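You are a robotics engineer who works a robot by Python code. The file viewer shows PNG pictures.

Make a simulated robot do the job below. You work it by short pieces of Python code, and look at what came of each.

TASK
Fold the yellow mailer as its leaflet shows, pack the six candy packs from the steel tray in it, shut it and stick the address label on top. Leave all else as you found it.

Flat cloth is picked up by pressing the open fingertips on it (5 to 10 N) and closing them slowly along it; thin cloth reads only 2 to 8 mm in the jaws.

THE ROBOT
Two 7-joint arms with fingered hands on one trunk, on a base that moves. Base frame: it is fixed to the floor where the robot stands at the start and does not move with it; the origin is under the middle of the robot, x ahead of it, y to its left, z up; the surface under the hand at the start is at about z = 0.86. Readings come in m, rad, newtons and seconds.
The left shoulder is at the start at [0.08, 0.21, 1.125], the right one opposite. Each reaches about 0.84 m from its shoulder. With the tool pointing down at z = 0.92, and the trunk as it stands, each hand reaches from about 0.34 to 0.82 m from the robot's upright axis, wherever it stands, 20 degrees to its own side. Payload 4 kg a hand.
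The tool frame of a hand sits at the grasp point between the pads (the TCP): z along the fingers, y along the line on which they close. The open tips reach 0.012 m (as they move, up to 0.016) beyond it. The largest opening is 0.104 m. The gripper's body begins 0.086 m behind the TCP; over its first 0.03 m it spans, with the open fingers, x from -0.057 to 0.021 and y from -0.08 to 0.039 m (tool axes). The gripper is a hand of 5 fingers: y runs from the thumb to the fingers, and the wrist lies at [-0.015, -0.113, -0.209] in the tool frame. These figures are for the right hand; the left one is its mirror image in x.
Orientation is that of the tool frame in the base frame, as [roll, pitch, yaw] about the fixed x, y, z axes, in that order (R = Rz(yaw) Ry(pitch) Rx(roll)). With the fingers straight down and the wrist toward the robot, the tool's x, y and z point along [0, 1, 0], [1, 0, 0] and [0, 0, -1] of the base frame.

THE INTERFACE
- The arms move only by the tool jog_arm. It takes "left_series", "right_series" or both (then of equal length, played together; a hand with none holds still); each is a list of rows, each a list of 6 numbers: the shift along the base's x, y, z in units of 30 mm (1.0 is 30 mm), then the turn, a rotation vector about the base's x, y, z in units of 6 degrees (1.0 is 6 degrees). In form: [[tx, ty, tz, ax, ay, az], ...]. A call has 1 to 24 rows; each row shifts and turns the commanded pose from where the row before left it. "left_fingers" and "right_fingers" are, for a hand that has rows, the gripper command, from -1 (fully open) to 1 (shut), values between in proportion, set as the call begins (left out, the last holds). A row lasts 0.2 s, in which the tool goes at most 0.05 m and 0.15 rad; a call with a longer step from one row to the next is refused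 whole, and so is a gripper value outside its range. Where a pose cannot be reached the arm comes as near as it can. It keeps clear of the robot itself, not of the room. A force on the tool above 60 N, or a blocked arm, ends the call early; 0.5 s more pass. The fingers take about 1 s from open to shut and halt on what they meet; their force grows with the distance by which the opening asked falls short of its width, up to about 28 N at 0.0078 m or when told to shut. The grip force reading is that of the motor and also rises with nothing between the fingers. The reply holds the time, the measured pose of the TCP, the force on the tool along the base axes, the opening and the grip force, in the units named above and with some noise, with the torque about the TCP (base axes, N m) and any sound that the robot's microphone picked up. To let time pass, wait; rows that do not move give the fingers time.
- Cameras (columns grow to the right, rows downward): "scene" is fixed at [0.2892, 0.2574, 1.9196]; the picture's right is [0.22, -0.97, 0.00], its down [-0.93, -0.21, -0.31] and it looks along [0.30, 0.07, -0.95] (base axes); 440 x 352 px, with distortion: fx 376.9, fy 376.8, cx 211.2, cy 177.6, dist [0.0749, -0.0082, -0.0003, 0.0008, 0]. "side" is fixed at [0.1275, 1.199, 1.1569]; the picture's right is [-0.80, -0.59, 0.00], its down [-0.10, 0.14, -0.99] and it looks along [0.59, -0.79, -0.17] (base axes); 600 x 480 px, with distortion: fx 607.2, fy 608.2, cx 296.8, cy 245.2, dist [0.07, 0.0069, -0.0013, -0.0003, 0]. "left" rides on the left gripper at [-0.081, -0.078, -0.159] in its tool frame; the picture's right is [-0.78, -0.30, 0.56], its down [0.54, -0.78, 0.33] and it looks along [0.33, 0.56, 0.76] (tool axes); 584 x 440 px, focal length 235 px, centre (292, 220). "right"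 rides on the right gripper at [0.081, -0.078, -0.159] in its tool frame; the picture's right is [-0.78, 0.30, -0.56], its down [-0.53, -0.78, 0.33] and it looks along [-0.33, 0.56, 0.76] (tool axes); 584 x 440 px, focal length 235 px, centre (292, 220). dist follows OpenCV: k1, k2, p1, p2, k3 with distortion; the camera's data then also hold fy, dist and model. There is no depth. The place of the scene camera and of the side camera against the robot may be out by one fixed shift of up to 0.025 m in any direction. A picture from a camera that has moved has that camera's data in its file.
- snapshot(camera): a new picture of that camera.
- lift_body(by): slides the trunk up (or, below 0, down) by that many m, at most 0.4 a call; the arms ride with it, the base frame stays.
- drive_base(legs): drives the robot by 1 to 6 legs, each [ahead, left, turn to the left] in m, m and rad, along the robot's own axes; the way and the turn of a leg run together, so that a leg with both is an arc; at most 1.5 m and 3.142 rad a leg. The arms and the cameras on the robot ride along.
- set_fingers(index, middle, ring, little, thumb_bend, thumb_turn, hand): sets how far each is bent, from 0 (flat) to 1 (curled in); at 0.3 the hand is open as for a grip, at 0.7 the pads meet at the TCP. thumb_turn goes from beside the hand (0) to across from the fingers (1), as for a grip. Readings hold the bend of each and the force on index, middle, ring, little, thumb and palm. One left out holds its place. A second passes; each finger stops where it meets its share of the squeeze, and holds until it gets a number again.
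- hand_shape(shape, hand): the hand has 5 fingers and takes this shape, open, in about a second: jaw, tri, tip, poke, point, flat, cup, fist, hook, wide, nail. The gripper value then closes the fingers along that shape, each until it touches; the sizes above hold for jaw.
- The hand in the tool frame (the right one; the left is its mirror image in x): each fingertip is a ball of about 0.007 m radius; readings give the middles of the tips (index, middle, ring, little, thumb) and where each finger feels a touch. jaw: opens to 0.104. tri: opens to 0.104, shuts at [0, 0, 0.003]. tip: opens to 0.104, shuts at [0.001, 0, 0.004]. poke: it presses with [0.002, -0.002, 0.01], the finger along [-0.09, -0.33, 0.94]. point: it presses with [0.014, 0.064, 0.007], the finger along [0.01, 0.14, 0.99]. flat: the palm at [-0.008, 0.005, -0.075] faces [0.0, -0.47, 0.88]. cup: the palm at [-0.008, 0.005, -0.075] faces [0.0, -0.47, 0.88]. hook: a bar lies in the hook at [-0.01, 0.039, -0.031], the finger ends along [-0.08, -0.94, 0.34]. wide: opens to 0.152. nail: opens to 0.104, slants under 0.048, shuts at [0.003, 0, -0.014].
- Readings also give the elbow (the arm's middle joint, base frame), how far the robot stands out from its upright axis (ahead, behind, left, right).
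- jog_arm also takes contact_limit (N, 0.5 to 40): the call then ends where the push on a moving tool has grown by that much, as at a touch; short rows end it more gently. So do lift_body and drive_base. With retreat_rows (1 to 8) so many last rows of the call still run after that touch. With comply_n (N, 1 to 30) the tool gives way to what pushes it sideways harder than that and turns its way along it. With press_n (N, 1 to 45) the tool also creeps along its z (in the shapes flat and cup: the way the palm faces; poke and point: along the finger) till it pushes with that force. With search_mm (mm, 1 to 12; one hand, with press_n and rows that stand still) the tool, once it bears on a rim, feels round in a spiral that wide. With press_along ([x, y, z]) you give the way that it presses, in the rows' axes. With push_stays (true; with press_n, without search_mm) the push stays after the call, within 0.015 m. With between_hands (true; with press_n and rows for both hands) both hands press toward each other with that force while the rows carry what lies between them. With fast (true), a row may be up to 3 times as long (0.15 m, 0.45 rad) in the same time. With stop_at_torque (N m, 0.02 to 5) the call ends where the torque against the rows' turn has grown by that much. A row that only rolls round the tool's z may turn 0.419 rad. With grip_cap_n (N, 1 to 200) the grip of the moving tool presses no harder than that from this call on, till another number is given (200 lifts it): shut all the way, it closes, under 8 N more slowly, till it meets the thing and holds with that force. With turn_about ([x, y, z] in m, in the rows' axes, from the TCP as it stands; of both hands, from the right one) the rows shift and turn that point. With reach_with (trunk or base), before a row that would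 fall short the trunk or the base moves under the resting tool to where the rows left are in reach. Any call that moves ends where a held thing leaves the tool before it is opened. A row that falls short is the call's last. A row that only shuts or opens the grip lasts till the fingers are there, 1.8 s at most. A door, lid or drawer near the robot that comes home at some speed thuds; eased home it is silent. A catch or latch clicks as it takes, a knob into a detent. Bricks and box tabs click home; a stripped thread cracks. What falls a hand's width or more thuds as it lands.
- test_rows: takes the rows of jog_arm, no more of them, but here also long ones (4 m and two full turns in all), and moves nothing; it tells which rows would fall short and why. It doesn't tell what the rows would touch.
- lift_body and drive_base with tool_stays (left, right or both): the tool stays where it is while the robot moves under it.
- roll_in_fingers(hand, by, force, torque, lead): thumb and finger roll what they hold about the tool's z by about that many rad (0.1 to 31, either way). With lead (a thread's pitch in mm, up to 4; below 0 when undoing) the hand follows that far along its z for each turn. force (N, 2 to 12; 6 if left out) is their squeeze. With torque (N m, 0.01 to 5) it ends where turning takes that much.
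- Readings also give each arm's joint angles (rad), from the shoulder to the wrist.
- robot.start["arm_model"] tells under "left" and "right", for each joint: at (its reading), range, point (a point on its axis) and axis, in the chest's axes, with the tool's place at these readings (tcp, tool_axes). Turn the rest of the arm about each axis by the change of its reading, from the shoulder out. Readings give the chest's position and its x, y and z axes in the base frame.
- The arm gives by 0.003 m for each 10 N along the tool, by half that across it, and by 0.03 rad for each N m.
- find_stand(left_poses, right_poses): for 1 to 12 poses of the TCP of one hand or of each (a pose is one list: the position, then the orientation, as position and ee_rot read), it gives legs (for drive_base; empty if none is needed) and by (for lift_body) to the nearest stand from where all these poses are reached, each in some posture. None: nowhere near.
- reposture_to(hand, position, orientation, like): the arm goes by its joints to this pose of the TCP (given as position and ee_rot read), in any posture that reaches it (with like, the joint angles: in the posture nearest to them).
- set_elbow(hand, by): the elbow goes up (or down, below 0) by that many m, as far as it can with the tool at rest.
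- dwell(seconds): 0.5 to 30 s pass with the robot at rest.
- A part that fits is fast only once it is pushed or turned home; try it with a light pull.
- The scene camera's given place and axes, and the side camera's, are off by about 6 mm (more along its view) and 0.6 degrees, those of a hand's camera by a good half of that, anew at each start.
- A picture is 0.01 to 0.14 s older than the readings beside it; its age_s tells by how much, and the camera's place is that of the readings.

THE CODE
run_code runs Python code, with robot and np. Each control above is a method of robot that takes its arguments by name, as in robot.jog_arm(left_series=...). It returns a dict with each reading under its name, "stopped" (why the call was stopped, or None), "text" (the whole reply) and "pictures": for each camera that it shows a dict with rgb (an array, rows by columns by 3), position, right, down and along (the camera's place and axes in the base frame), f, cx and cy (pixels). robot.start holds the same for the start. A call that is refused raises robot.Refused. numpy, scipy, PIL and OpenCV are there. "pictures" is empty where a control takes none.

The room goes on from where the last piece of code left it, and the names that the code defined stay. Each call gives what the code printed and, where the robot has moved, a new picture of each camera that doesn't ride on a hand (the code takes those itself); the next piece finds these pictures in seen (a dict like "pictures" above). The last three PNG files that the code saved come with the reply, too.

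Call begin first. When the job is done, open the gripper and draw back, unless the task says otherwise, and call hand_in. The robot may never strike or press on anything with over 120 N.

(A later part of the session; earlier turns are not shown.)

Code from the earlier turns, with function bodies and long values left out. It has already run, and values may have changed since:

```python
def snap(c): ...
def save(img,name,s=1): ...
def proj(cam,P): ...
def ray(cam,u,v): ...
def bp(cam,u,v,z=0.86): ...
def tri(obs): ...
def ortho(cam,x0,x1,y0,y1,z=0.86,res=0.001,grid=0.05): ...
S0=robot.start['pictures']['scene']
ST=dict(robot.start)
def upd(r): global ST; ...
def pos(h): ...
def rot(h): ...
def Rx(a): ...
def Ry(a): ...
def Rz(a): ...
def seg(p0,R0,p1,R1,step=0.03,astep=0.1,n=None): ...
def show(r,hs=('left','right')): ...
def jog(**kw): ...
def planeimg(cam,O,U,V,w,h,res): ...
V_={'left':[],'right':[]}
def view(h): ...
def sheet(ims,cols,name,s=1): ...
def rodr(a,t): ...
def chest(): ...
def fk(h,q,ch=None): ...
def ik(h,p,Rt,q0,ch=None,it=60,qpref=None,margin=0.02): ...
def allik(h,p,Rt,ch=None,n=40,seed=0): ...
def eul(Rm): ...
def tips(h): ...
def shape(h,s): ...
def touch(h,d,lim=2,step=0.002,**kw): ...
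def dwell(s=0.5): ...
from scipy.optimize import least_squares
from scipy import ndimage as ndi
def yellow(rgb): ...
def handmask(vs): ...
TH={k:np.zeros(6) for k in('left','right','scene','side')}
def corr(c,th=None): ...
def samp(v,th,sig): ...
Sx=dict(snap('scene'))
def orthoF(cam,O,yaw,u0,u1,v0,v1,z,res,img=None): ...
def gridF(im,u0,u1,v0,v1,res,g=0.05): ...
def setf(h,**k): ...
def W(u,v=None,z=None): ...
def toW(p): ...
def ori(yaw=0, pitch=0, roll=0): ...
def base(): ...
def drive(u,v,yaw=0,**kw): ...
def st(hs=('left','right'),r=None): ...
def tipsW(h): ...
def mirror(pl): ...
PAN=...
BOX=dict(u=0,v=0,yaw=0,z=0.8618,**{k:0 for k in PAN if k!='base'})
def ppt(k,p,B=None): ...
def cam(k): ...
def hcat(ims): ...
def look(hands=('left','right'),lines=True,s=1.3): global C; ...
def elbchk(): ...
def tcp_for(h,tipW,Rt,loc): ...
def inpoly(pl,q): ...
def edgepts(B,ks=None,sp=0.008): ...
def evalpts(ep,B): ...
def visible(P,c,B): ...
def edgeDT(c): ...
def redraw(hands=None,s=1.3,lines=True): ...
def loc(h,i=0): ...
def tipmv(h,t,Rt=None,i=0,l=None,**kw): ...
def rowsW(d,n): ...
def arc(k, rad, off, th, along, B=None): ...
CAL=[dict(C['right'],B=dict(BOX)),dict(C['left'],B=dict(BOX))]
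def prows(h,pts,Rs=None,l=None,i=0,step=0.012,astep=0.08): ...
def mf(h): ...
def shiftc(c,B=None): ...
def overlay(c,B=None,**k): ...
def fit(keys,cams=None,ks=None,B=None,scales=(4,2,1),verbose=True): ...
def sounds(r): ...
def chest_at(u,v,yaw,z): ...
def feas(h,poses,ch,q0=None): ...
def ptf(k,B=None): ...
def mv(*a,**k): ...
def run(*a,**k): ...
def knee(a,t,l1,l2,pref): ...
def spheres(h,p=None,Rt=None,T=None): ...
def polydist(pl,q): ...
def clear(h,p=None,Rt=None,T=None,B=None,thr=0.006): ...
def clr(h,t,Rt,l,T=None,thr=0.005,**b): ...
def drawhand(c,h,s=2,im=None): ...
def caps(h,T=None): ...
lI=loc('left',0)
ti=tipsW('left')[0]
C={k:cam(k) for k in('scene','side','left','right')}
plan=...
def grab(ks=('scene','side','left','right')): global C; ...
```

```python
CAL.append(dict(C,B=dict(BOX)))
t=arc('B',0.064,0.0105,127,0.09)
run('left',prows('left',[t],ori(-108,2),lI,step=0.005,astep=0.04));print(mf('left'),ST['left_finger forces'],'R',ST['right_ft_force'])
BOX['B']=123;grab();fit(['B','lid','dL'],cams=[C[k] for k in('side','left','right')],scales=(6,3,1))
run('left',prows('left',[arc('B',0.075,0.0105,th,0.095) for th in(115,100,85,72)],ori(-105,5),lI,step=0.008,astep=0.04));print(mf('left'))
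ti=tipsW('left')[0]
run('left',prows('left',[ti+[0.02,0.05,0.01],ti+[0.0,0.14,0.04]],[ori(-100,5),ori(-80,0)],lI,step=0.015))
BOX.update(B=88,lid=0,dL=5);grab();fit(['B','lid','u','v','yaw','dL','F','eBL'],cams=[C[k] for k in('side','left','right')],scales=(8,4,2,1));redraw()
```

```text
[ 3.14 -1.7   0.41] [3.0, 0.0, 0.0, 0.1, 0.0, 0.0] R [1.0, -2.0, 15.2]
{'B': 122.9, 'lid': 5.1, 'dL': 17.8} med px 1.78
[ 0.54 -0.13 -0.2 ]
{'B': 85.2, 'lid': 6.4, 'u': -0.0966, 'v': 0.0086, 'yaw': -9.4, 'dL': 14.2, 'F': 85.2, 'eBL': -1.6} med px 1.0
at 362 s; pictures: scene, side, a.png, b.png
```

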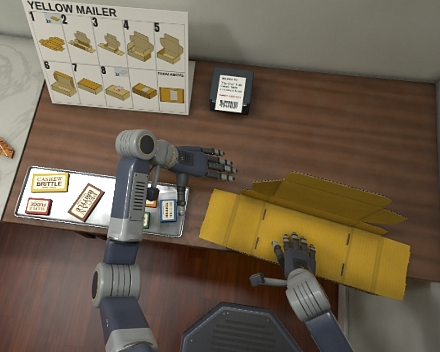

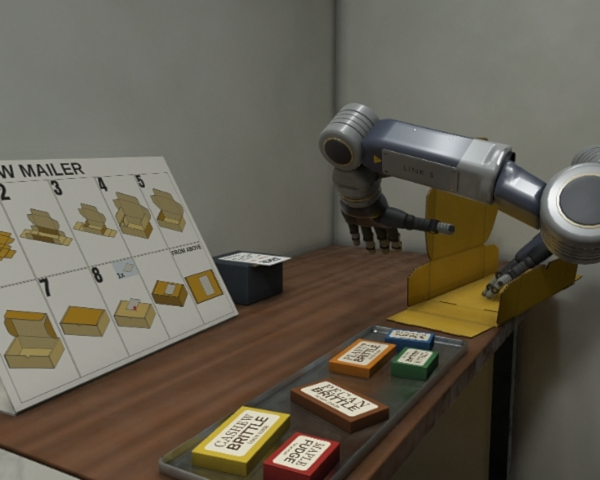

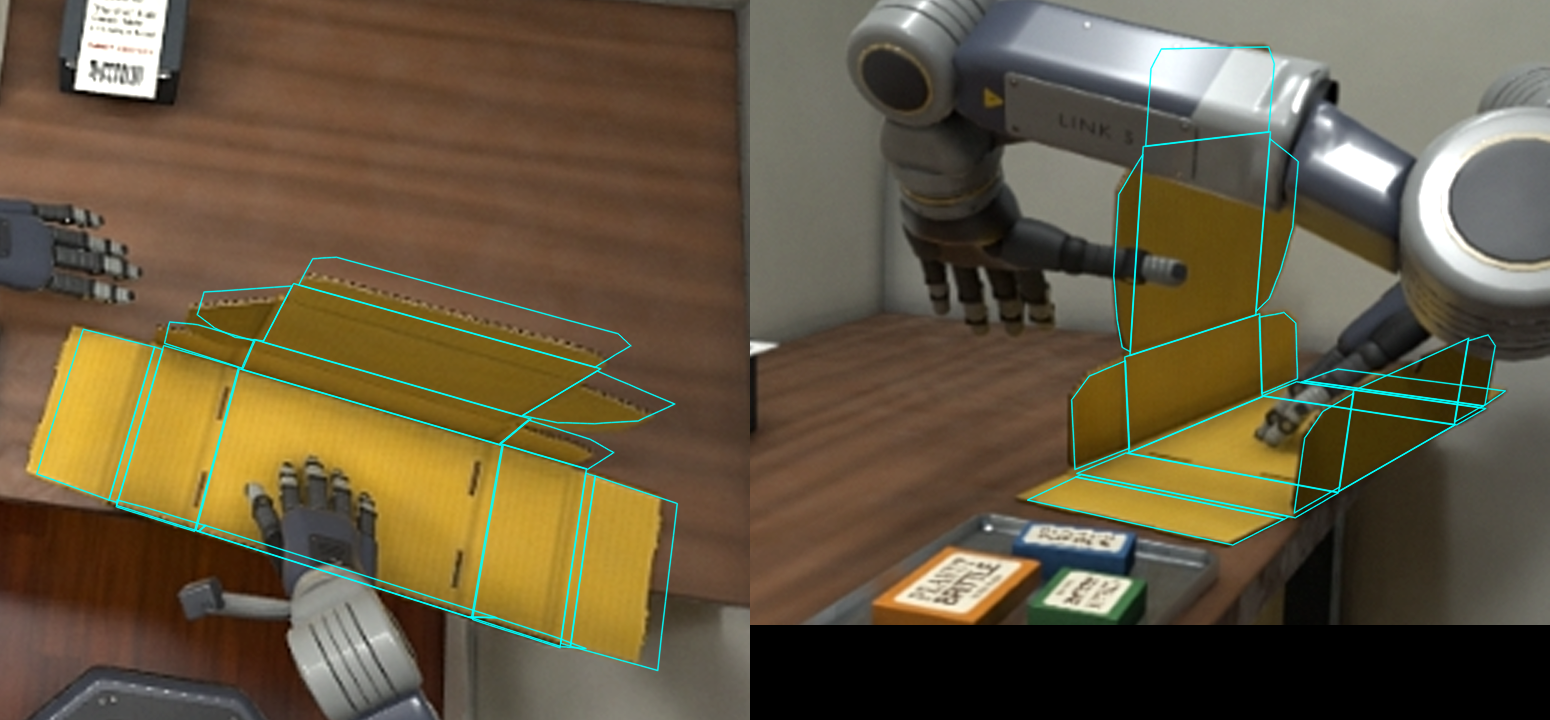

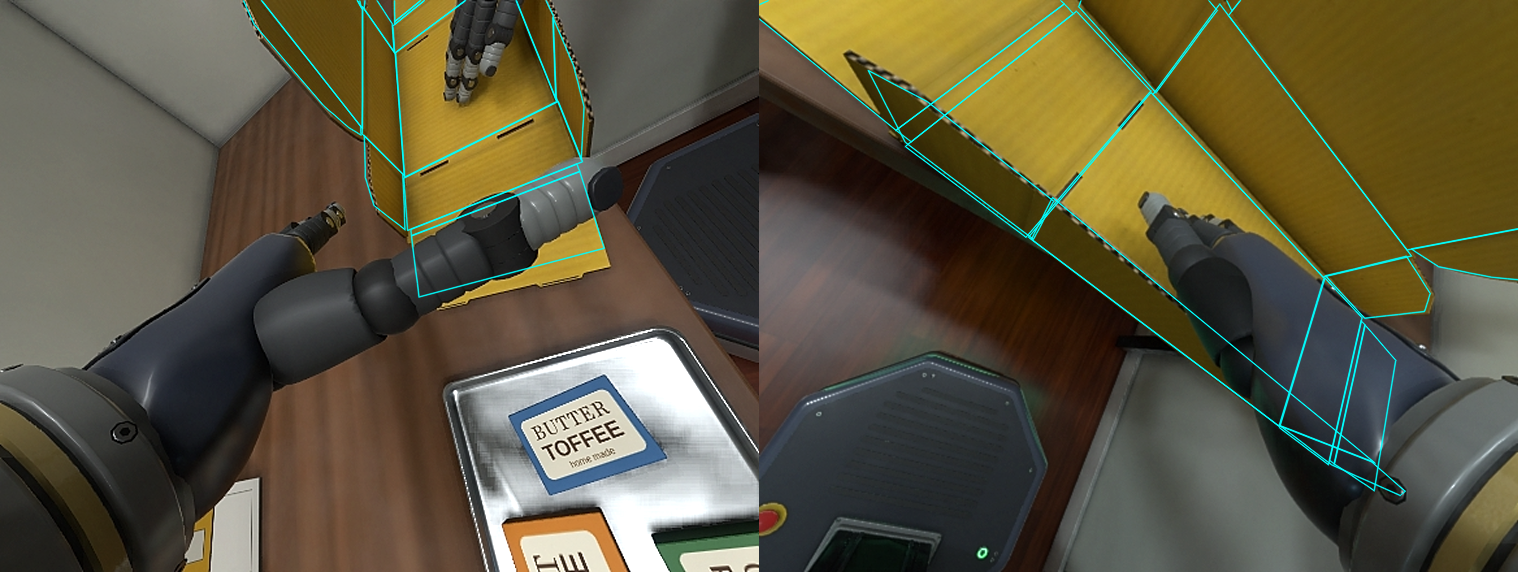

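```python
HZ=0.0017
def ptf(k,B=None):
    B=B or BOX
    if k=='base':
        T=Ry(-B.get('tilt',0));e=np.array([-0.149+B['ou'],0,0.86])
        return T@Rz(B['yaw']),e+T@(np.array([B['u'],B['v'],B['z']])-e)
    par,(o,a),_=PAN[k];Rp,tp=ptf(par,B);o=np.r_[o,HZ];Ri=rodr(np.r_[a,0.],np.radians(B[k]))
    return Rp@Ri,tp+Rp@(o-Ri@o)
def edgepts(B,ks=None,sp=0.007):
    out=[]
    for k in ks or PAN:
        P=np.array(PAN[k][2]);P=np.r_[P,P[:1]]
        hs=[PAN[k][1]] if PAN[k][1] else [];hs+=[PAN[c][1] for c in PAN if PAN[c][0]==k]
        for i in range(len(P)-1):
            if any(all(abs((q-np.array(o))@np.array([-a[1],a[0]]))<0.0025 for q in(P[i],P[i+1])) for o,a in hs): continue
            n=max(2,int(np.linalg.norm(P[i+1]-P[i])/sp))
            for t in (np.arange(n)+0.5)/n: out.append((k,P[i]*(1-t)+P[i+1]*t))
    if ks is None or 'base' in ks:
        for s in(1,-1):
            for s2 in(1,-1):
                for uu in np.linspace(0.027,0.056,5):
                    for vv in(0.1132,0.1178): out.append(('base',np.array([s2*uu,s*vv])))
    return out
BOX.update(v=0.016,u=-0.095)
fit(['B','lid','u','v','yaw','dL','F','eBL'],cams=[C[k] for k in('side','left','right')],scales=(3,2,1))
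# scene camera: joint fit on flat and upright views
def rawcam(c):
    k=c['h'];d=dict(robot.start['pictures'][k]);d['rgb']=c['rgb'];d['h']=k;return d
Bflat=dict(BOX,**{k:0 for k in PAN if k!='base'});Bflat.update(u=0,v=0,yaw=0,ou=0,ov=0)
fit(['u','v','yaw'],cams=[corr(v) for v in V_['left'][1:]+V_['right']],B=Bflat,scales=(2,1))
data=[(rawcam(S0),Bflat),(rawcam(Sx),Bflat),(rawcam(C['scene']),dict(BOX))]
pre=[]
for c,B in data:
    ep=edgepts(B);P=evalpts(ep,B);ok=visible(P,corr(c),B);pre.append((c,B,W(P[ok]),edgeDT(c)))
def fs(x,pri=1.0):
    o=[]
    for c,B,P,d in pre:
        uv=(proj(shiftc(corr(c,x*0.001),B),P)+0.5)*2-0.5;o.append(ndi.map_coordinates(d,[uv[:,1],uv[:,0]],order=1,mode='nearest'))
    return np.concatenate(o+[x[:3]/20*pri,x[3:]/10*pri])
A=np.array([S0['right'],S0['down'],S0['along']])
for x0 in(TH['scene']*1000,np.r_[A@np.array([-18,28,0]),0,0,0]):
    x=x0.copy()
    for s in(5,3,1.5,1):
        x=least_squares(fs,x,jac=lambda x:np.array([(fs(x+e*0.7)-fs(x-e*0.7))/1.4 for e in np.eye(6)]).T,loss='cauchy',f_scale=s).x
    print(np.round(x,1),np.round(A.T@x[:3],1),np.log1p(fs(x)**2).sum(),np.log1p(fs(x0)**2).sum())
TH['scene']=x*0.001
C['scene']=corr(rawcam(C['scene']));redraw()
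```

```text
{'B': 91.8, 'lid': -0.6, 'u': -0.0945, 'v': 0.0177, 'yaw': -9.6, 'dL': 14.5, 'F': 85.9, 'eBL': 0.3} med px 0.62
{'u': 0.0009, 'v': 0.0006, 'yaw': -0.3} med px 0.56
[ -2.3  23.4   2.9   5.5 -22.   -1.2] [-21.3  -2.6 -10. ] 450.15218179056325 746.9261700076522
[ -3.3  23.6   3.3   5.6 -21.1  -1.3] [-21.6  -1.6 -10.4] 450.3292138446207 1037.604968837287
at 362 s; pictures: a.png, b.png
```

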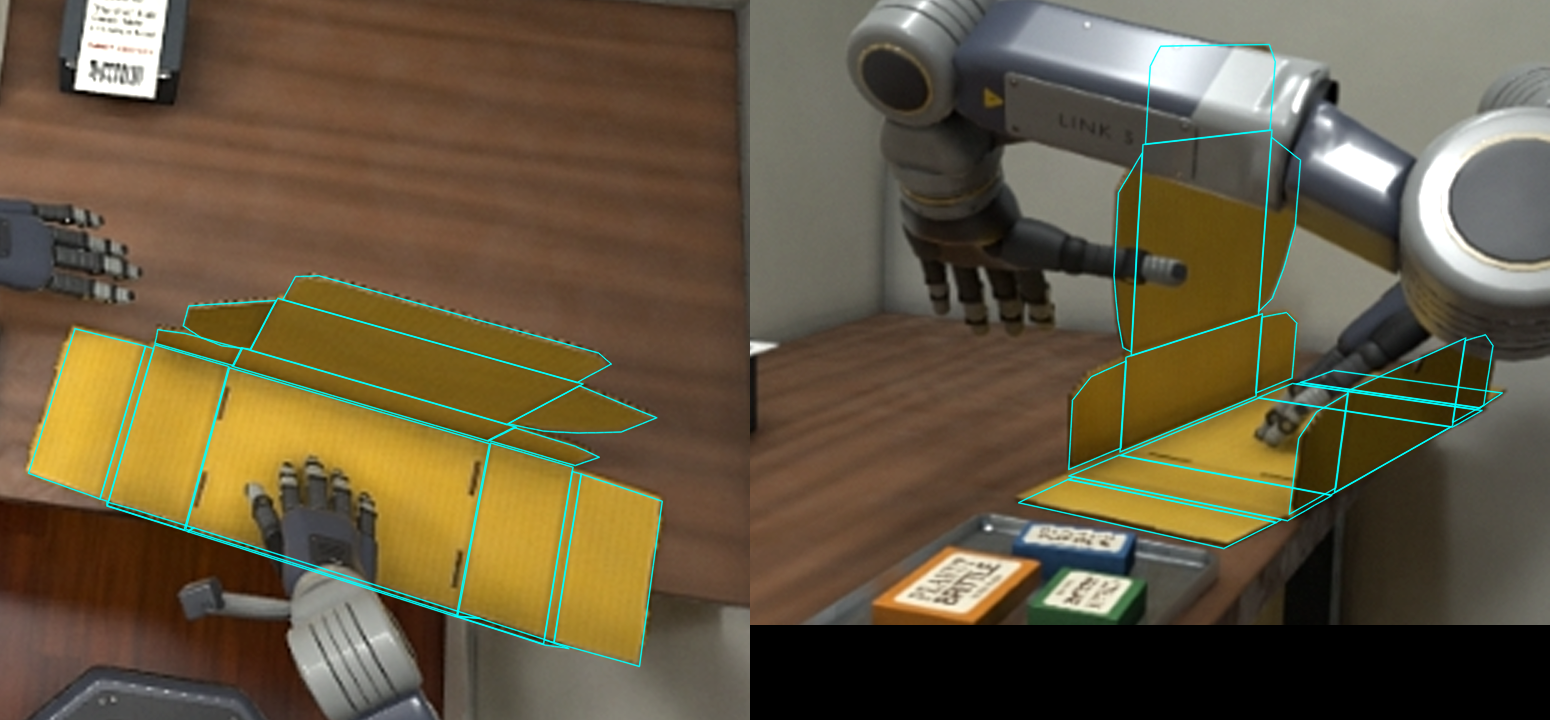

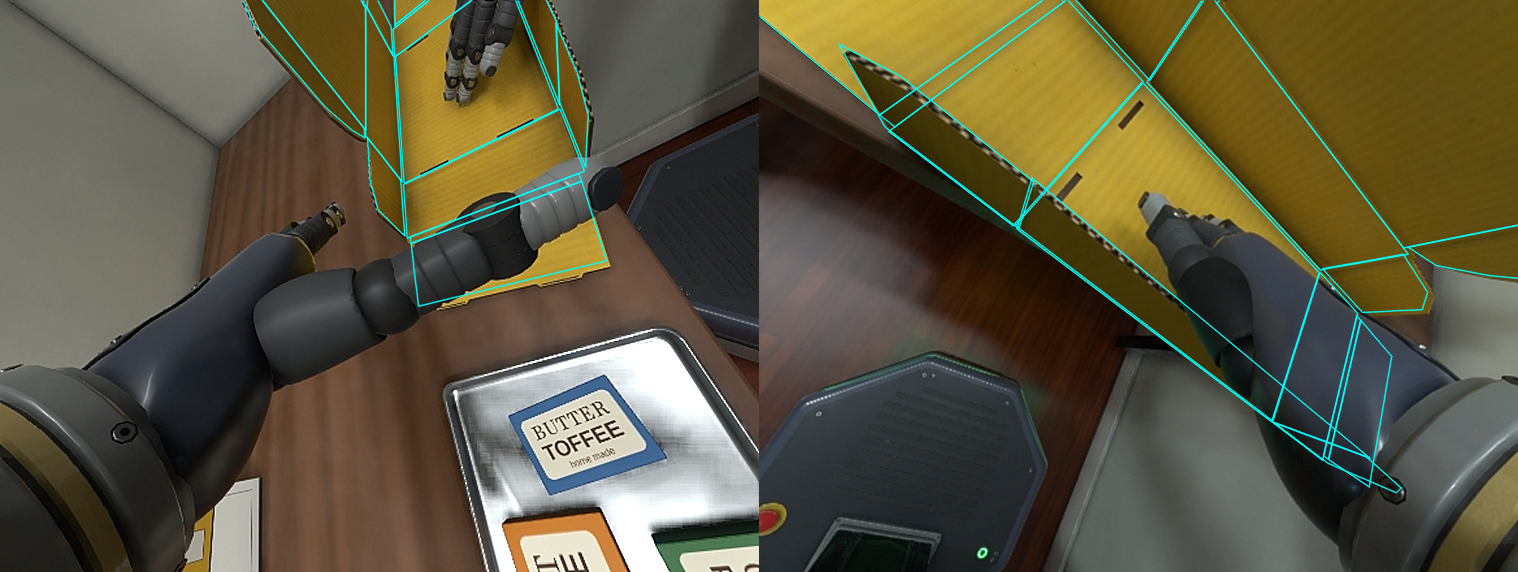

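```python
def hold(h,t,Rt,i,n=10,above=0.012):
    tipmv(h,np.array(t)+[0,0,above],Rt,i=i)
    r=touch(h,[0,0,-above-0.012],lim=2.5)
    r=jog(**{h+'_series':[[0]*6]*8},press_n=n,press_along=[0,0,-1],push_stays=True);print('hold',h,ST[h+'_ft_force'],np.round(tipsW(h)[i],4))
jog(right_series=rowsW([0,0,0.02],4))
hold('right',ppt('base',[0.015,-0.015,0.0088]),ori(-8,-18),1)
shape('left','point');dwell(1.2);setf('left',index=0);dwell(0.7);print(ST['left_fingertips']);lI=loc('left',0)
def earpt(k,th,rad=0.06,ht=0.04,off=0.0092,B=None):
    b=dict(B or BOX);b[k]=th;s=1 if k[-1]=='L' else -1;su=1 if k[1]=='B' else -1
    return ppt(k,[su*(0.079+ht),s*(0.119+rad),-off],b)
def chk(h,wps,l,thr=0.003):
    q=None
    for t,o,b in wps:
        Rt=ori(*o);f=feas(h,[(t,Rt,l)],chest(),q)[0];q=f[1]
        print(b,np.round(t,3),o,clear(h,W(t)-Rt@l,Rt,None,dict(BOX,**b),thr),'IK',f[0],f[1],f[2] if h=='right' else '')
wB=[(earpt('eBL',th,off=of),o,{'eBL':th}) for th,o,of in[(0,(-105,-3),0.02),(0,(-105,-3),0.0092),(30,(-98,-3),0.0092),(60,(-90,-3),0.0092),(90,(-80,-3),0.0092),(110,(-72,-3),0.0092),(126,(-68,-3),0.0092)]]
chk('left',wB,lI)
wF=[(earpt('eFL',th,off=of),o,{'eFL':th,'eBL':92}) for th,o,of in[(0,(-65,-3),0.02),(0,(-65,-3),0.0092),(30,(-70,-3),0.0092),(60,(-80,-3),0.0092),(90,(-90,-3),0.0092),(110,(-98,-3),0.0092),(126,(-104,-3),0.0092)]]
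chk('left',wF,lI)
```

```text
hold right [-2.2, 0.4, 8.6] [-0.0665 -0.0056  0.868 ]
[[-0.0129, 0.0959, -0.0246], [0.0096, -0.0069, -0.0581], [0.0254, -0.0107, -0.0614], [0.0373, -0.0102, -0.0675], [-0.0178, 0.0309, -0.0276]]
{'eBL': 0} [0.033 0.178 0.904] (-105, -3) [] IK 0.0 [0.2, 1.2, -0.7, 0.3, 1.2, -1.6, -1.9] 
{'eBL': 0} [0.023 0.18  0.904] (-105, -3) [(0, 'eBL', 'indexD'), (2, 'eBL', 'indexM')] IK 0.1 [0.2, 1.1, -0.7, 0.4, 1.2, -1.6, -1.8] 
{'eBL': 30} [-0.009  0.182  0.903] (-98, -3) [(0, 'eBL', 'indexD')] IK 0.0 [0.4, 0.9, -0.7, 0.9, 1.1, -1.6, -1.6] 
{'eBL': 60} [-0.037  0.169  0.902] (-90, -3) [(0, 'eBL', 'indexD')] IK 0.0 [0.5, 0.7, -0.7, 1.2, 1.0, -1.6, -1.4] 
{'eBL': 90} [-0.055  0.143  0.902] (-80, -3) [(0, 'eBL', 'indexD')] IK 0.0 [0.6, 0.5, -0.7, 1.4, 0.9, -1.6, -1.2] 
{'eBL': 110} [-0.059  0.122  0.902] (-72, -3) [(0, 'eBL', 'indexD')] IK 0.1 [0.6, 0.4, -0.7, 1.6, 0.8, -1.6, -1.0] 
{'eBL': 126} [-0.057  0.105  0.902] (-68, -3) [(0, 'eBL', 'indexD')] IK 0.0 [0.5, 0.3, -0.7, 1.6, 0.7, -1.5, -0.9] 
{'eFL': 0, 'eBL': 92} [-0.167  0.211  0.902] (-65, -3) [] IK 0.0 [1.2, -0.1, -0.8, 2.0, 0.6, -1.9, -1.4] 
{'eFL': 0, 'eBL': 92} [-0.156  0.21   0.903] (-65, -3) [(0, 'eFL', 'indexD')] IK 0.0 [1.2, -0.0, -0.8, 1.9, 0.6, -1.8, -1.3] 
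{'eFL': 30, 'eBL': 92} [-0.126  0.202  0.905] (-70, -3) [(0, 'eFL', 'indexD')] IK 0.1 [1.1, 0.2, -0.9, 1.8, 0.8, -1.8, -1.2] 
{'eFL': 60, 'eBL': 92} [-0.103  0.18   0.907] (-80, -3) [(0, 'eFL', 'indexD')] IK 0.0 [0.9, 0.4, -0.9, 1.6, 0.9, -1.7, -1.2] 
{'eFL': 90, 'eBL': 92} [-0.095  0.149  0.908] (-90, -3) [(0, 'eFL', 'indexD')] IK 0.1 [0.7, 0.6, -0.9, 1.5, 1.0, -1.6, -1.3] 
{'eFL': 110, 'eBL': 92} [-0.098  0.129  0.908] (-98, -3) [(0, 'eFL', 'indexD')] IK 0.0 [0.6, 0.6, -0.9, 1.4, 1.1, -1.6, -1.3] 
{'eFL': 126, 'eBL': 92} [-0.106  0.113  0.907] (-104, -3) [(0, 'eFL', 'indexD')] IK 0.0 [0.5, 0.7, -0.9, 1.3, 1.1, -1.6, -1.4]
at 374 s; pictures: scene, side
```

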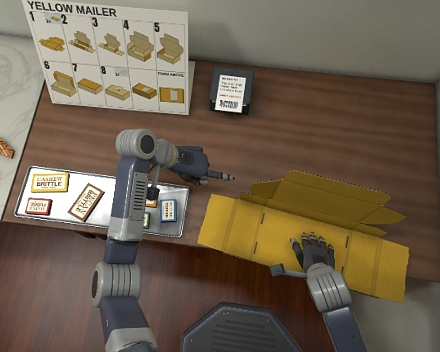

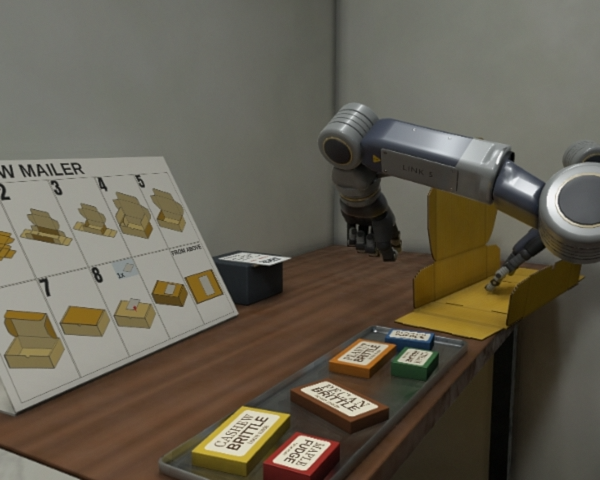

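```python
grab();BOX.update(yaw=-7,u=-0.1);fit(['u','v','yaw','B','F','lid'],scales=(8,4,2,1))
def ear(h,k,oris,thmax=126,l=None,rad=0.06,ht=0.04,pre=None):
    l=loc(h,0) if l is None else l;ths=[0,15,30,45,60,75,90,105,thmax];kn=[o[0] for o in oris]
    def O(th): return ori(*[np.interp(th,kn,[o[1][j] for o in oris]) for j in range(len(oris[0][1]))])
    pts=[earpt(k,0,rad,ht,off=0.022)]+[earpt(k,t,rad,ht) for t in ths];Rs=[O(0)]+[O(t) for t in ths]
    if pre is not None: run(h,prows(h,[pts[0]+np.array(p) for p in pre],O(0),l,step=0.02))
    run(h,prows(h,pts[:1],Rs[:1],l,step=0.012));print('start',mf(h))
    run(h,prows(h,pts[1:],Rs[1:],l,step=0.008,astep=0.05));print('end',mf(h),ST[h+'_finger forces'])
    BOX[k]=thmax-2;grab();fit([k,'u','v','yaw'],scales=(6,3,1))
    run(h,prows(h,[earpt(k,t,rad,ht) for t in (105,90,75)]+[earpt(k,75,rad,ht,off=0.035)],O(90),l,step=0.012))
    BOX[k]=90;grab();fit([k,'u','v','yaw','B','F'],scales=(6,3,1))
ear('left','eBL',[(0,(-103,-3)),(30,(-97,-3)),(90,(-80,-3)),(126,(-68,-3))],pre=[[0,0.06,0.03]])
redraw()
```

```text
{'u': -0.1036, 'v': 0.0206, 'yaw': -8.4, 'B': 89.6, 'F': 84.7, 'lid': -1.4} med px 0.59
start [ 0.1   0.   -0.09]
end [-4.63 -1.28  3.09] [3.8, 0.0, 0.0, 0.0, 0.0, 0.0]
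{'eBL': 121.8, 'u': -0.0984, 'v': 0.0251, 'yaw': -9.8} med px 0.88
{'eBL': 97.7, 'u': -0.0993, 'v': 0.0233, 'yaw': -10.4, 'B': 78.5, 'F': 83.4} med px 0.72
at 388 s; pictures: scene, side, a.png, b.png
```

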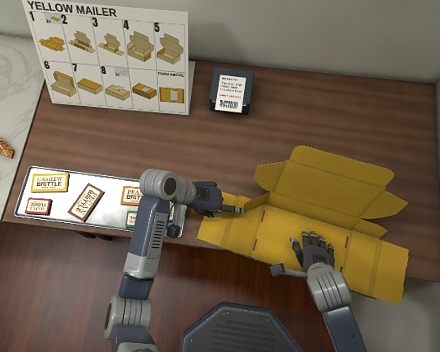

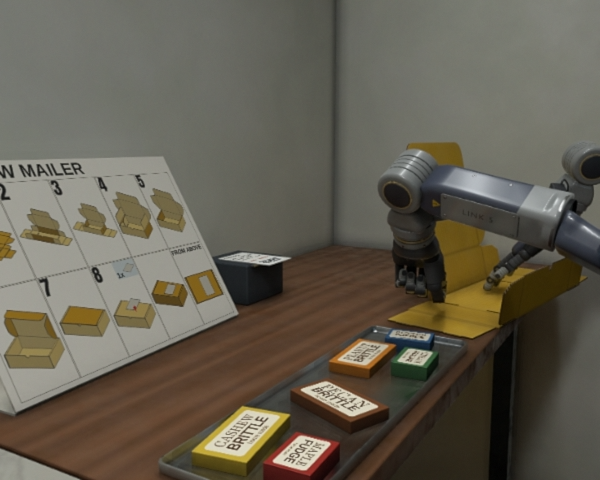

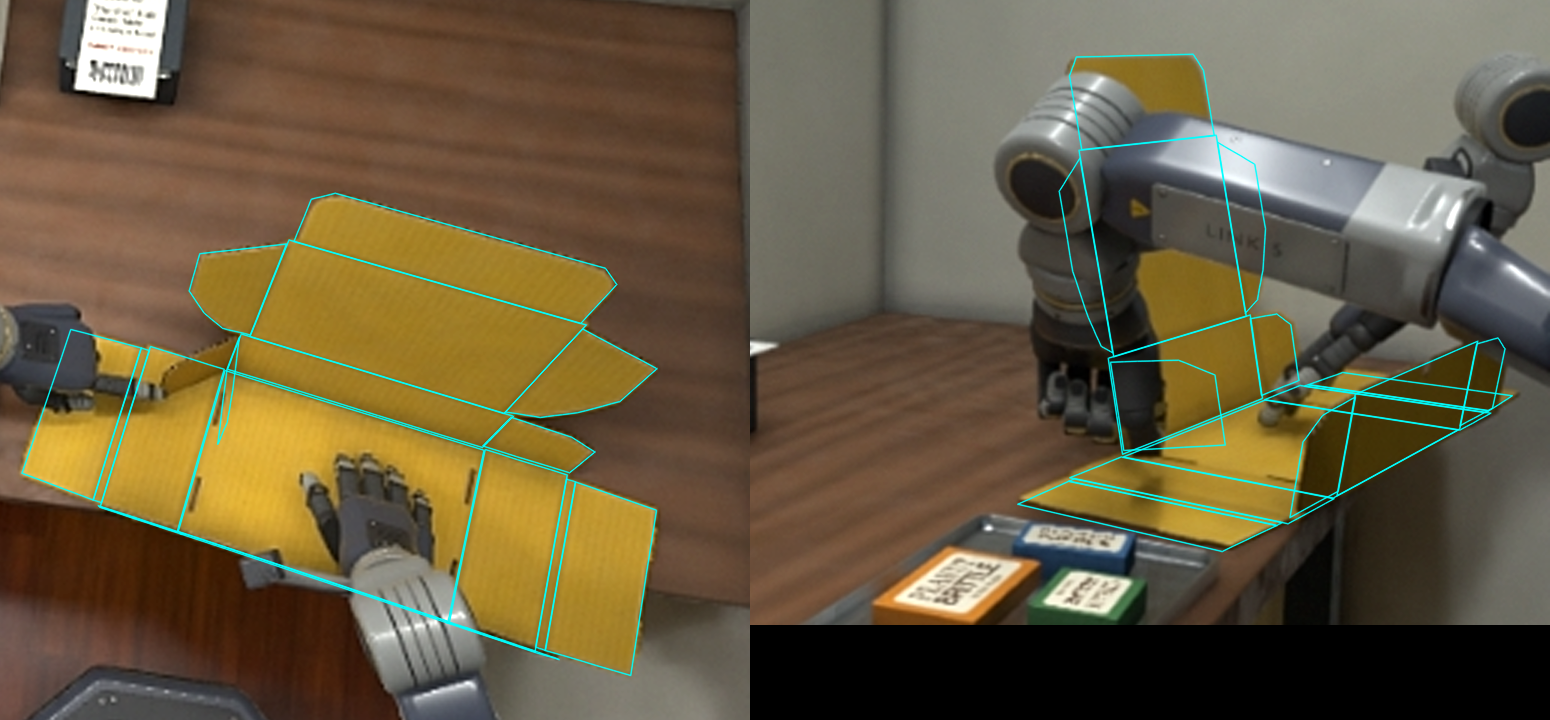

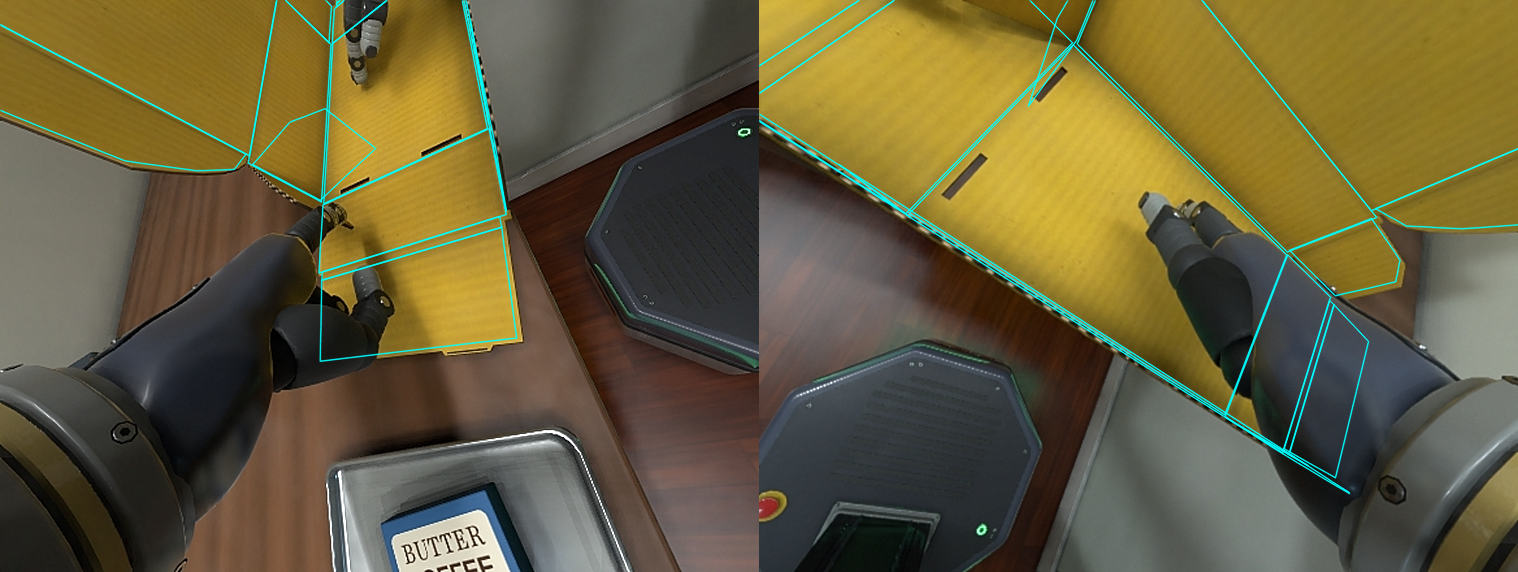

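```python
print(mf('left'),ST['left_finger forces'])
ti=tipsW('left')[0];run('left',prows('left',[ti+[-0.015,0.03,0.0],ti+[-0.01,0.07,0.05]],ori(-70,-3),lI,step=0.012))
BOX['eBL']=45;grab();fit(['eBL','u','v','yaw','B','F','lid','dL'],scales=(8,4,2,1));redraw()
```

```text
[-0.35  0.32  0.03] [0.4, 0.0, 0.0, 0.1, 0.0, 0.0]
{'eBL': 57.3, 'u': -0.1011, 'v': 0.0224, 'yaw': -10.1, 'B': 79.4, 'F': 84.8, 'lid': -2.7, 'dL': 13.0} med px 0.61
at 391 s; pictures: scene, side, a.png, b.png
```

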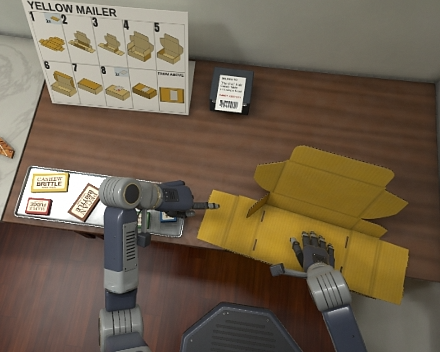

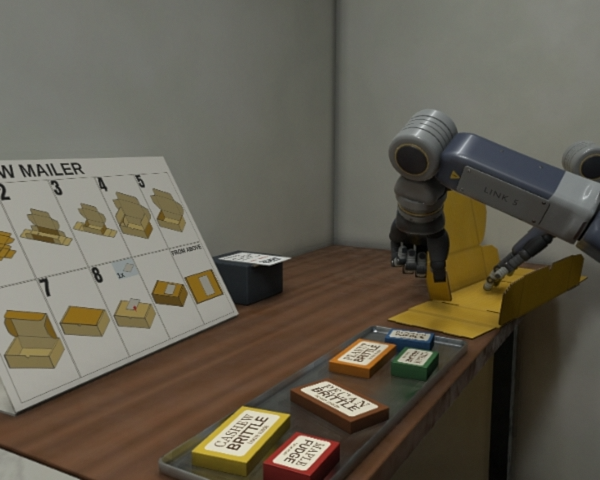

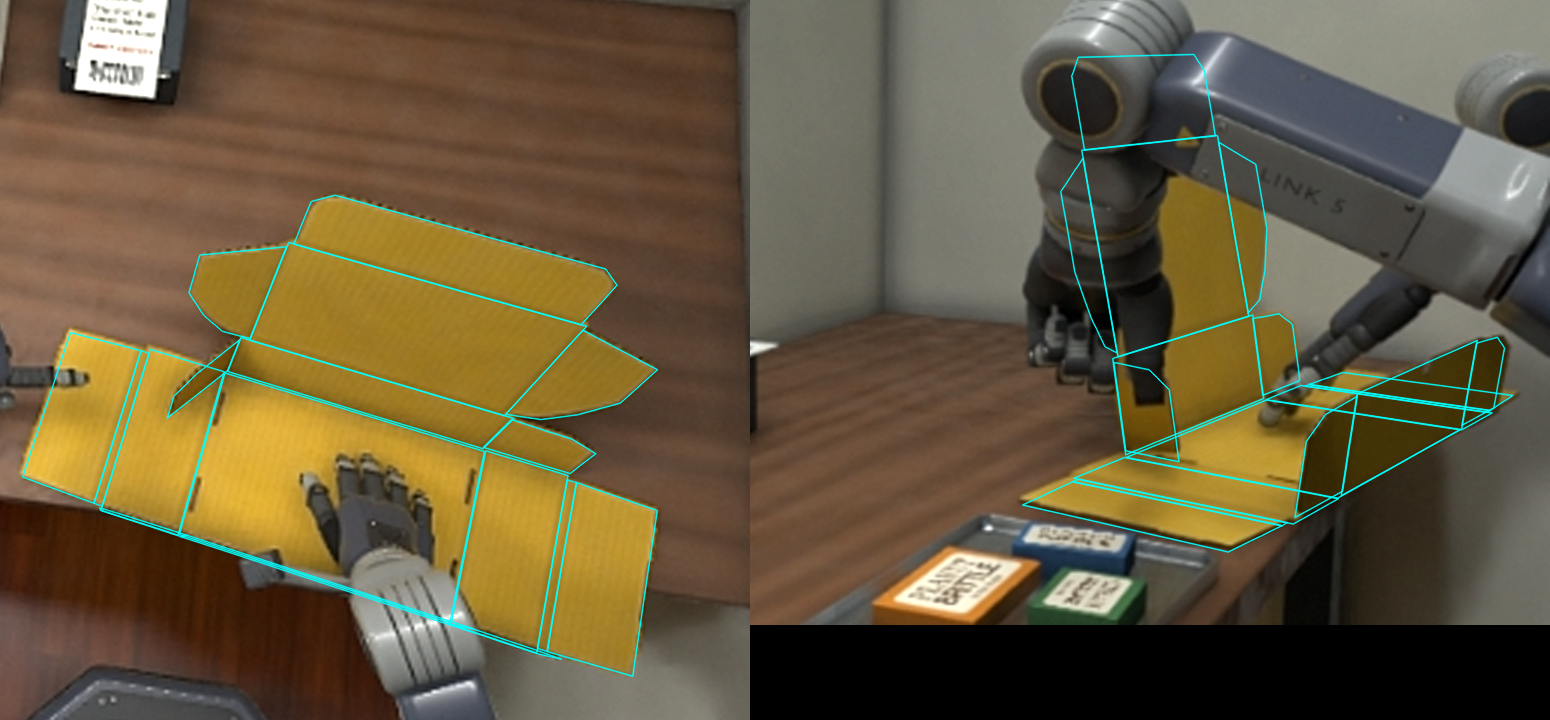

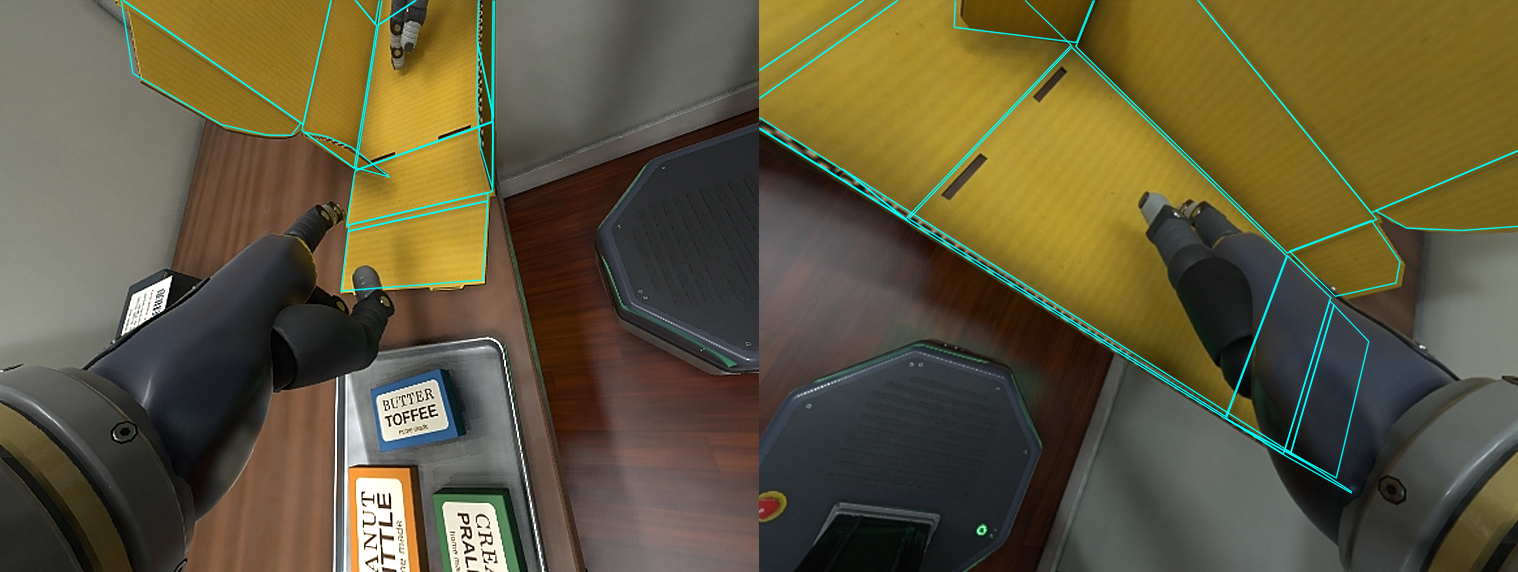

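```python
def earstep(h,k,ths,oris,rad=0.055,ht=0.024,l=None,fitk=(),fmax=4.5):
    l=loc(h,0) if l is None else l;kn=[o[0] for o in oris]
    O=lambda th: ori(*[np.interp(th,kn,[o[1][j] for o in oris]) for j in range(len(oris[0][1]))])
    b0=dict(BOX);prev=ths[0]
    for th in ths:
        sub=np.linspace(prev,th,3)[1:] if th!=prev else [th];prev=th
        run(h,prows(h,[earpt(k,t,rad,ht,B=b0) for t in sub],[O(t) for t in sub],l,step=0.006,astep=0.05))
        F=mf(h);BOX[k]=max(BOX[k],th-3);grab();print(th,F,ST[h+'_finger forces'],end=' ');fit([k,k[1],'u','v','yaw'],scales=(5,2,1))
        if np.linalg.norm(F)>fmax: print('force high');return False
    return True
oB=[(0,(-103,-8)),(30,(-97,-8)),(90,(-82,-8)),(130,(-72,-8))]
tipmv('left',earpt('eBL',55,0.055,0.03,off=0.035)+[0,0.02,0.02],ori(-92,-8));tipmv('left',earpt('eBL',55,0.055,0.024,off=0.018),ori(-92,-8))
ok=earstep('left','eBL',[60,75,90,105,120],oB);redraw()
```

```text
60 [0.08 0.   0.1 ] [0.1, 0.1, 0.1, 0.0, 0.0, 0.1] {'eBL': 64.2, 'B': 79.4, 'u': -0.1009, 'v': 0.0236, 'yaw': -10.2} med px 0.64
75 [-0.57  0.34  0.02] [0.2, 0.0, 0.0, 0.0, 0.1, 0.0] {'eBL': 77.3, 'B': 81.2, 'u': -0.0998, 'v': 0.0234, 'yaw': -10.3} med px 0.66
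90 [-0.08  0.04 -0.3 ] [0.5, 0.0, 0.0, 0.0, 0.1, 0.0] {'eBL': 88.7, 'B': 81.3, 'u': -0.1005, 'v': 0.0235, 'yaw': -10.3} med px 0.71
105 [-0.16  0.15 -0.24] [0.5, 0.0, 0.0, 0.0, 0.0, 0.0] {'eBL': 106.3, 'B': 81.7, 'u': -0.1004, 'v': 0.0234, 'yaw': -10.1} med px 0.68
120 [0.04 0.38 0.03] [0.4, 0.1, 0.0, 0.0, 0.0, 0.0] {'eBL': 121.9, 'B': 81.4, 'u': -0.1009, 'v': 0.0236, 'yaw': -10.0} med px 0.73
at 406 s; pictures: scene, side, a.png, b.png
```

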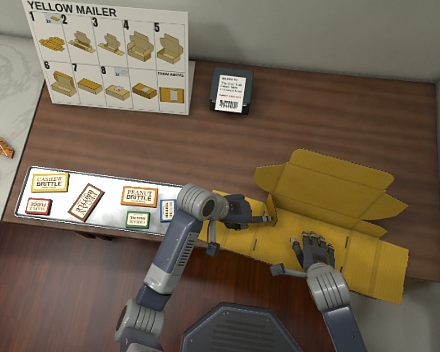

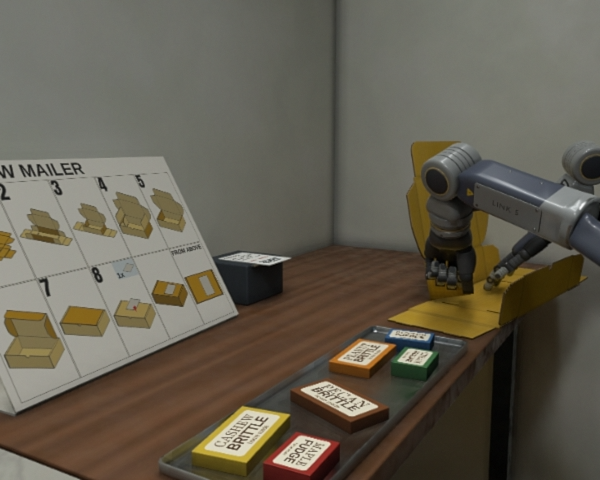

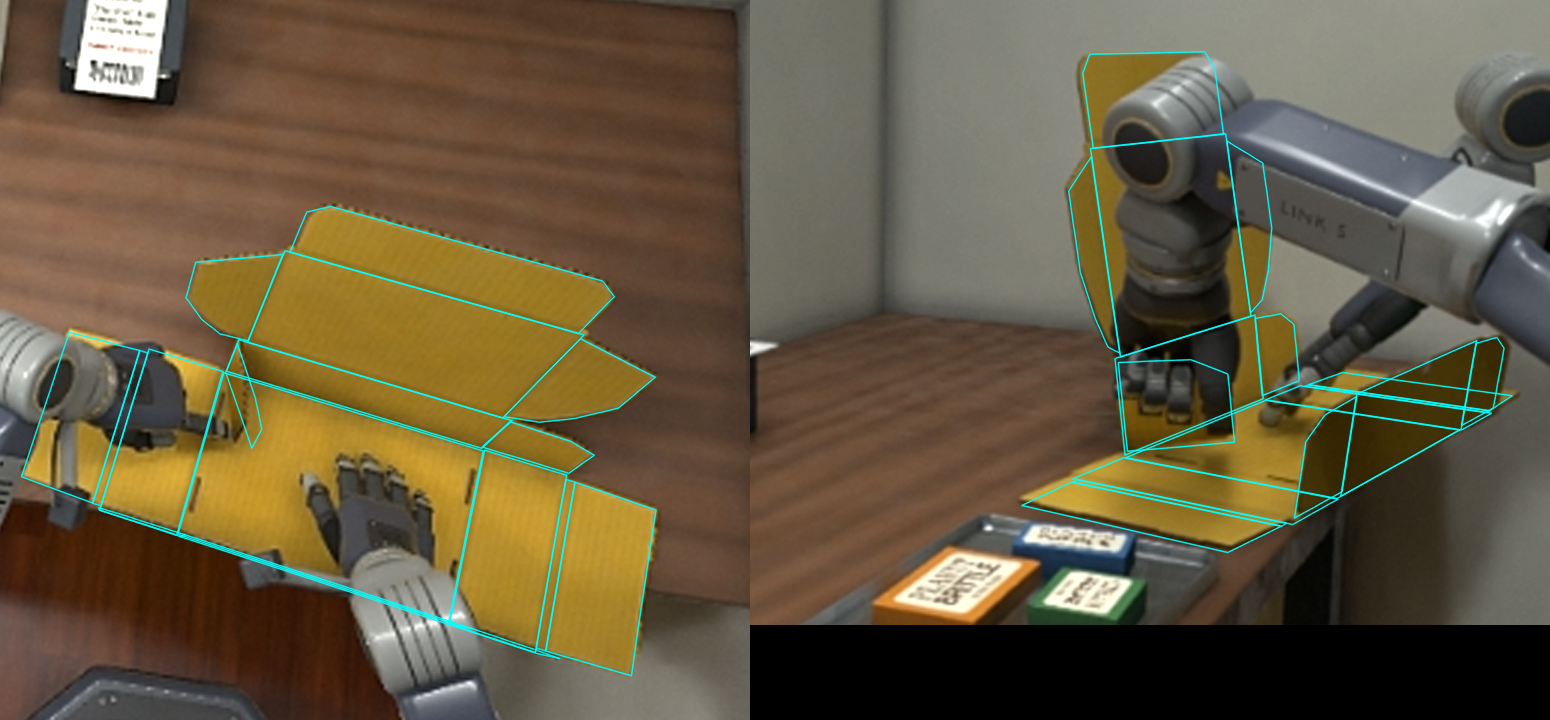

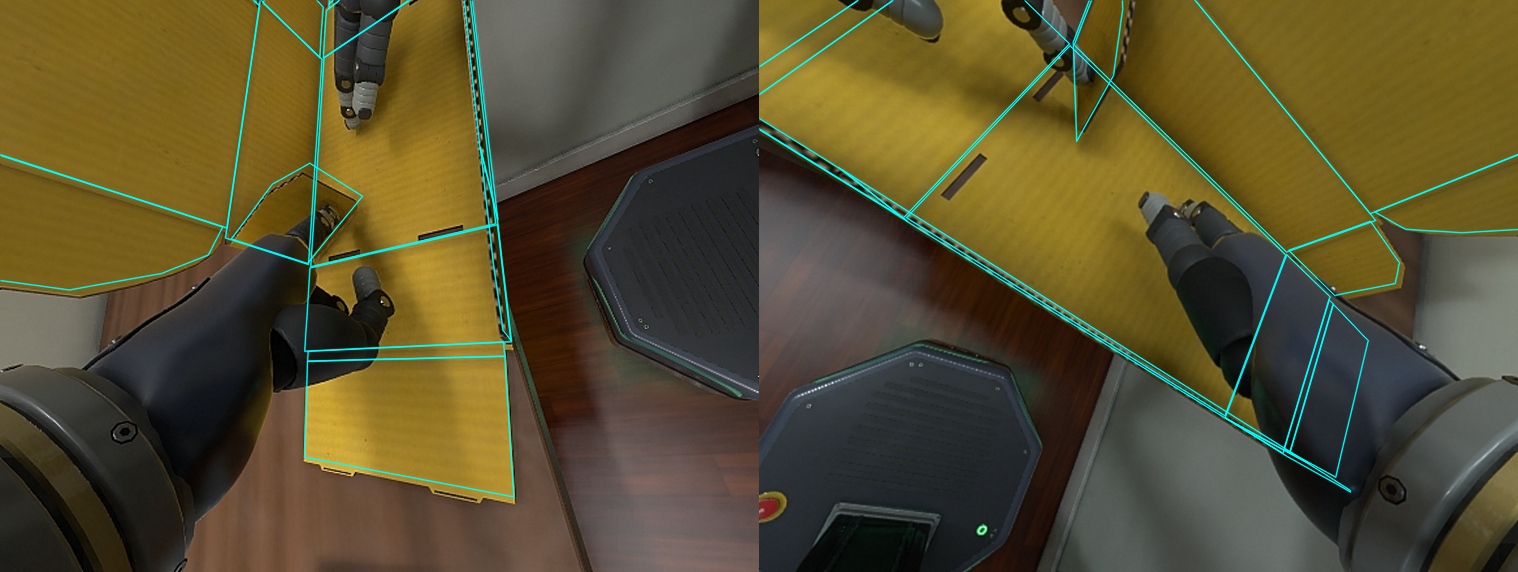

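```python
earstep('left','eBL',[120,127],oB)
run('left',prows('left',[earpt('eBL',t,0.055,0.026) for t in (105,85)]+[earpt('eBL',85,0.055,0.03,off=0.04)],ori(-82,-8),lI,step=0.012))
ti=tipsW('left')[0];run('left',prows('left',[ti+[0,0.05,0.03],ti+[-0.02,0.08,0.09]],ori(-75,-8),lI,step=0.015))
BOX['eBL']=92;grab();fit(['eBL','u','v','yaw','B','F','lid','dL'],scales=(6,3,1));redraw()
oF=[(0,(-62,-8)),(30,(-70,-8)),(90,(-90,-8)),(130,(-104,-8))]
chk('left',[(earpt('eFL',0,0.055,0.024,off=0.03)+[0,0.0,0.08],(-62,-8),{}),(earpt('eFL',0,0.055,0.024,off=0.03),(-62,-8),{})],lI)
```

```text
120 [ 0.14  0.66 -0.07] [0.8, 0.1, 0.1, 0.0, 0.1, 0.1] {'eBL': 129.0, 'B': 81.5, 'u': -0.1006, 'v': 0.0239, 'yaw': -10.1} med px 0.75
127 [-0.22  0.52 -0.07] [0.8, 0.0, 0.0, 0.1, 0.0, 0.1] {'eBL': 137.7, 'B': 80.8, 'u': -0.1008, 'v': 0.0234, 'yaw': -10.2} med px 0.68
{'eBL': 100.3, 'u': -0.0996, 'v': 0.0223, 'yaw': -10.2, 'B': 79.2, 'F': 84.5, 'lid': -2.3, 'dL': 13.5} med px 0.52
{} [-0.18   0.214  0.964] (-62, -8) [] IK 0.0 [1.5, 0.2, -1.3, 2.2, 0.7, -2.0, -1.0] 
{} [-0.18   0.214  0.884] (-62, -8) [] IK 0.0 [1.6, -0.3, -1.0, 2.0, 0.3, -1.9, -1.6]
at 416 s; pictures: scene, side, a.png, b.png
```

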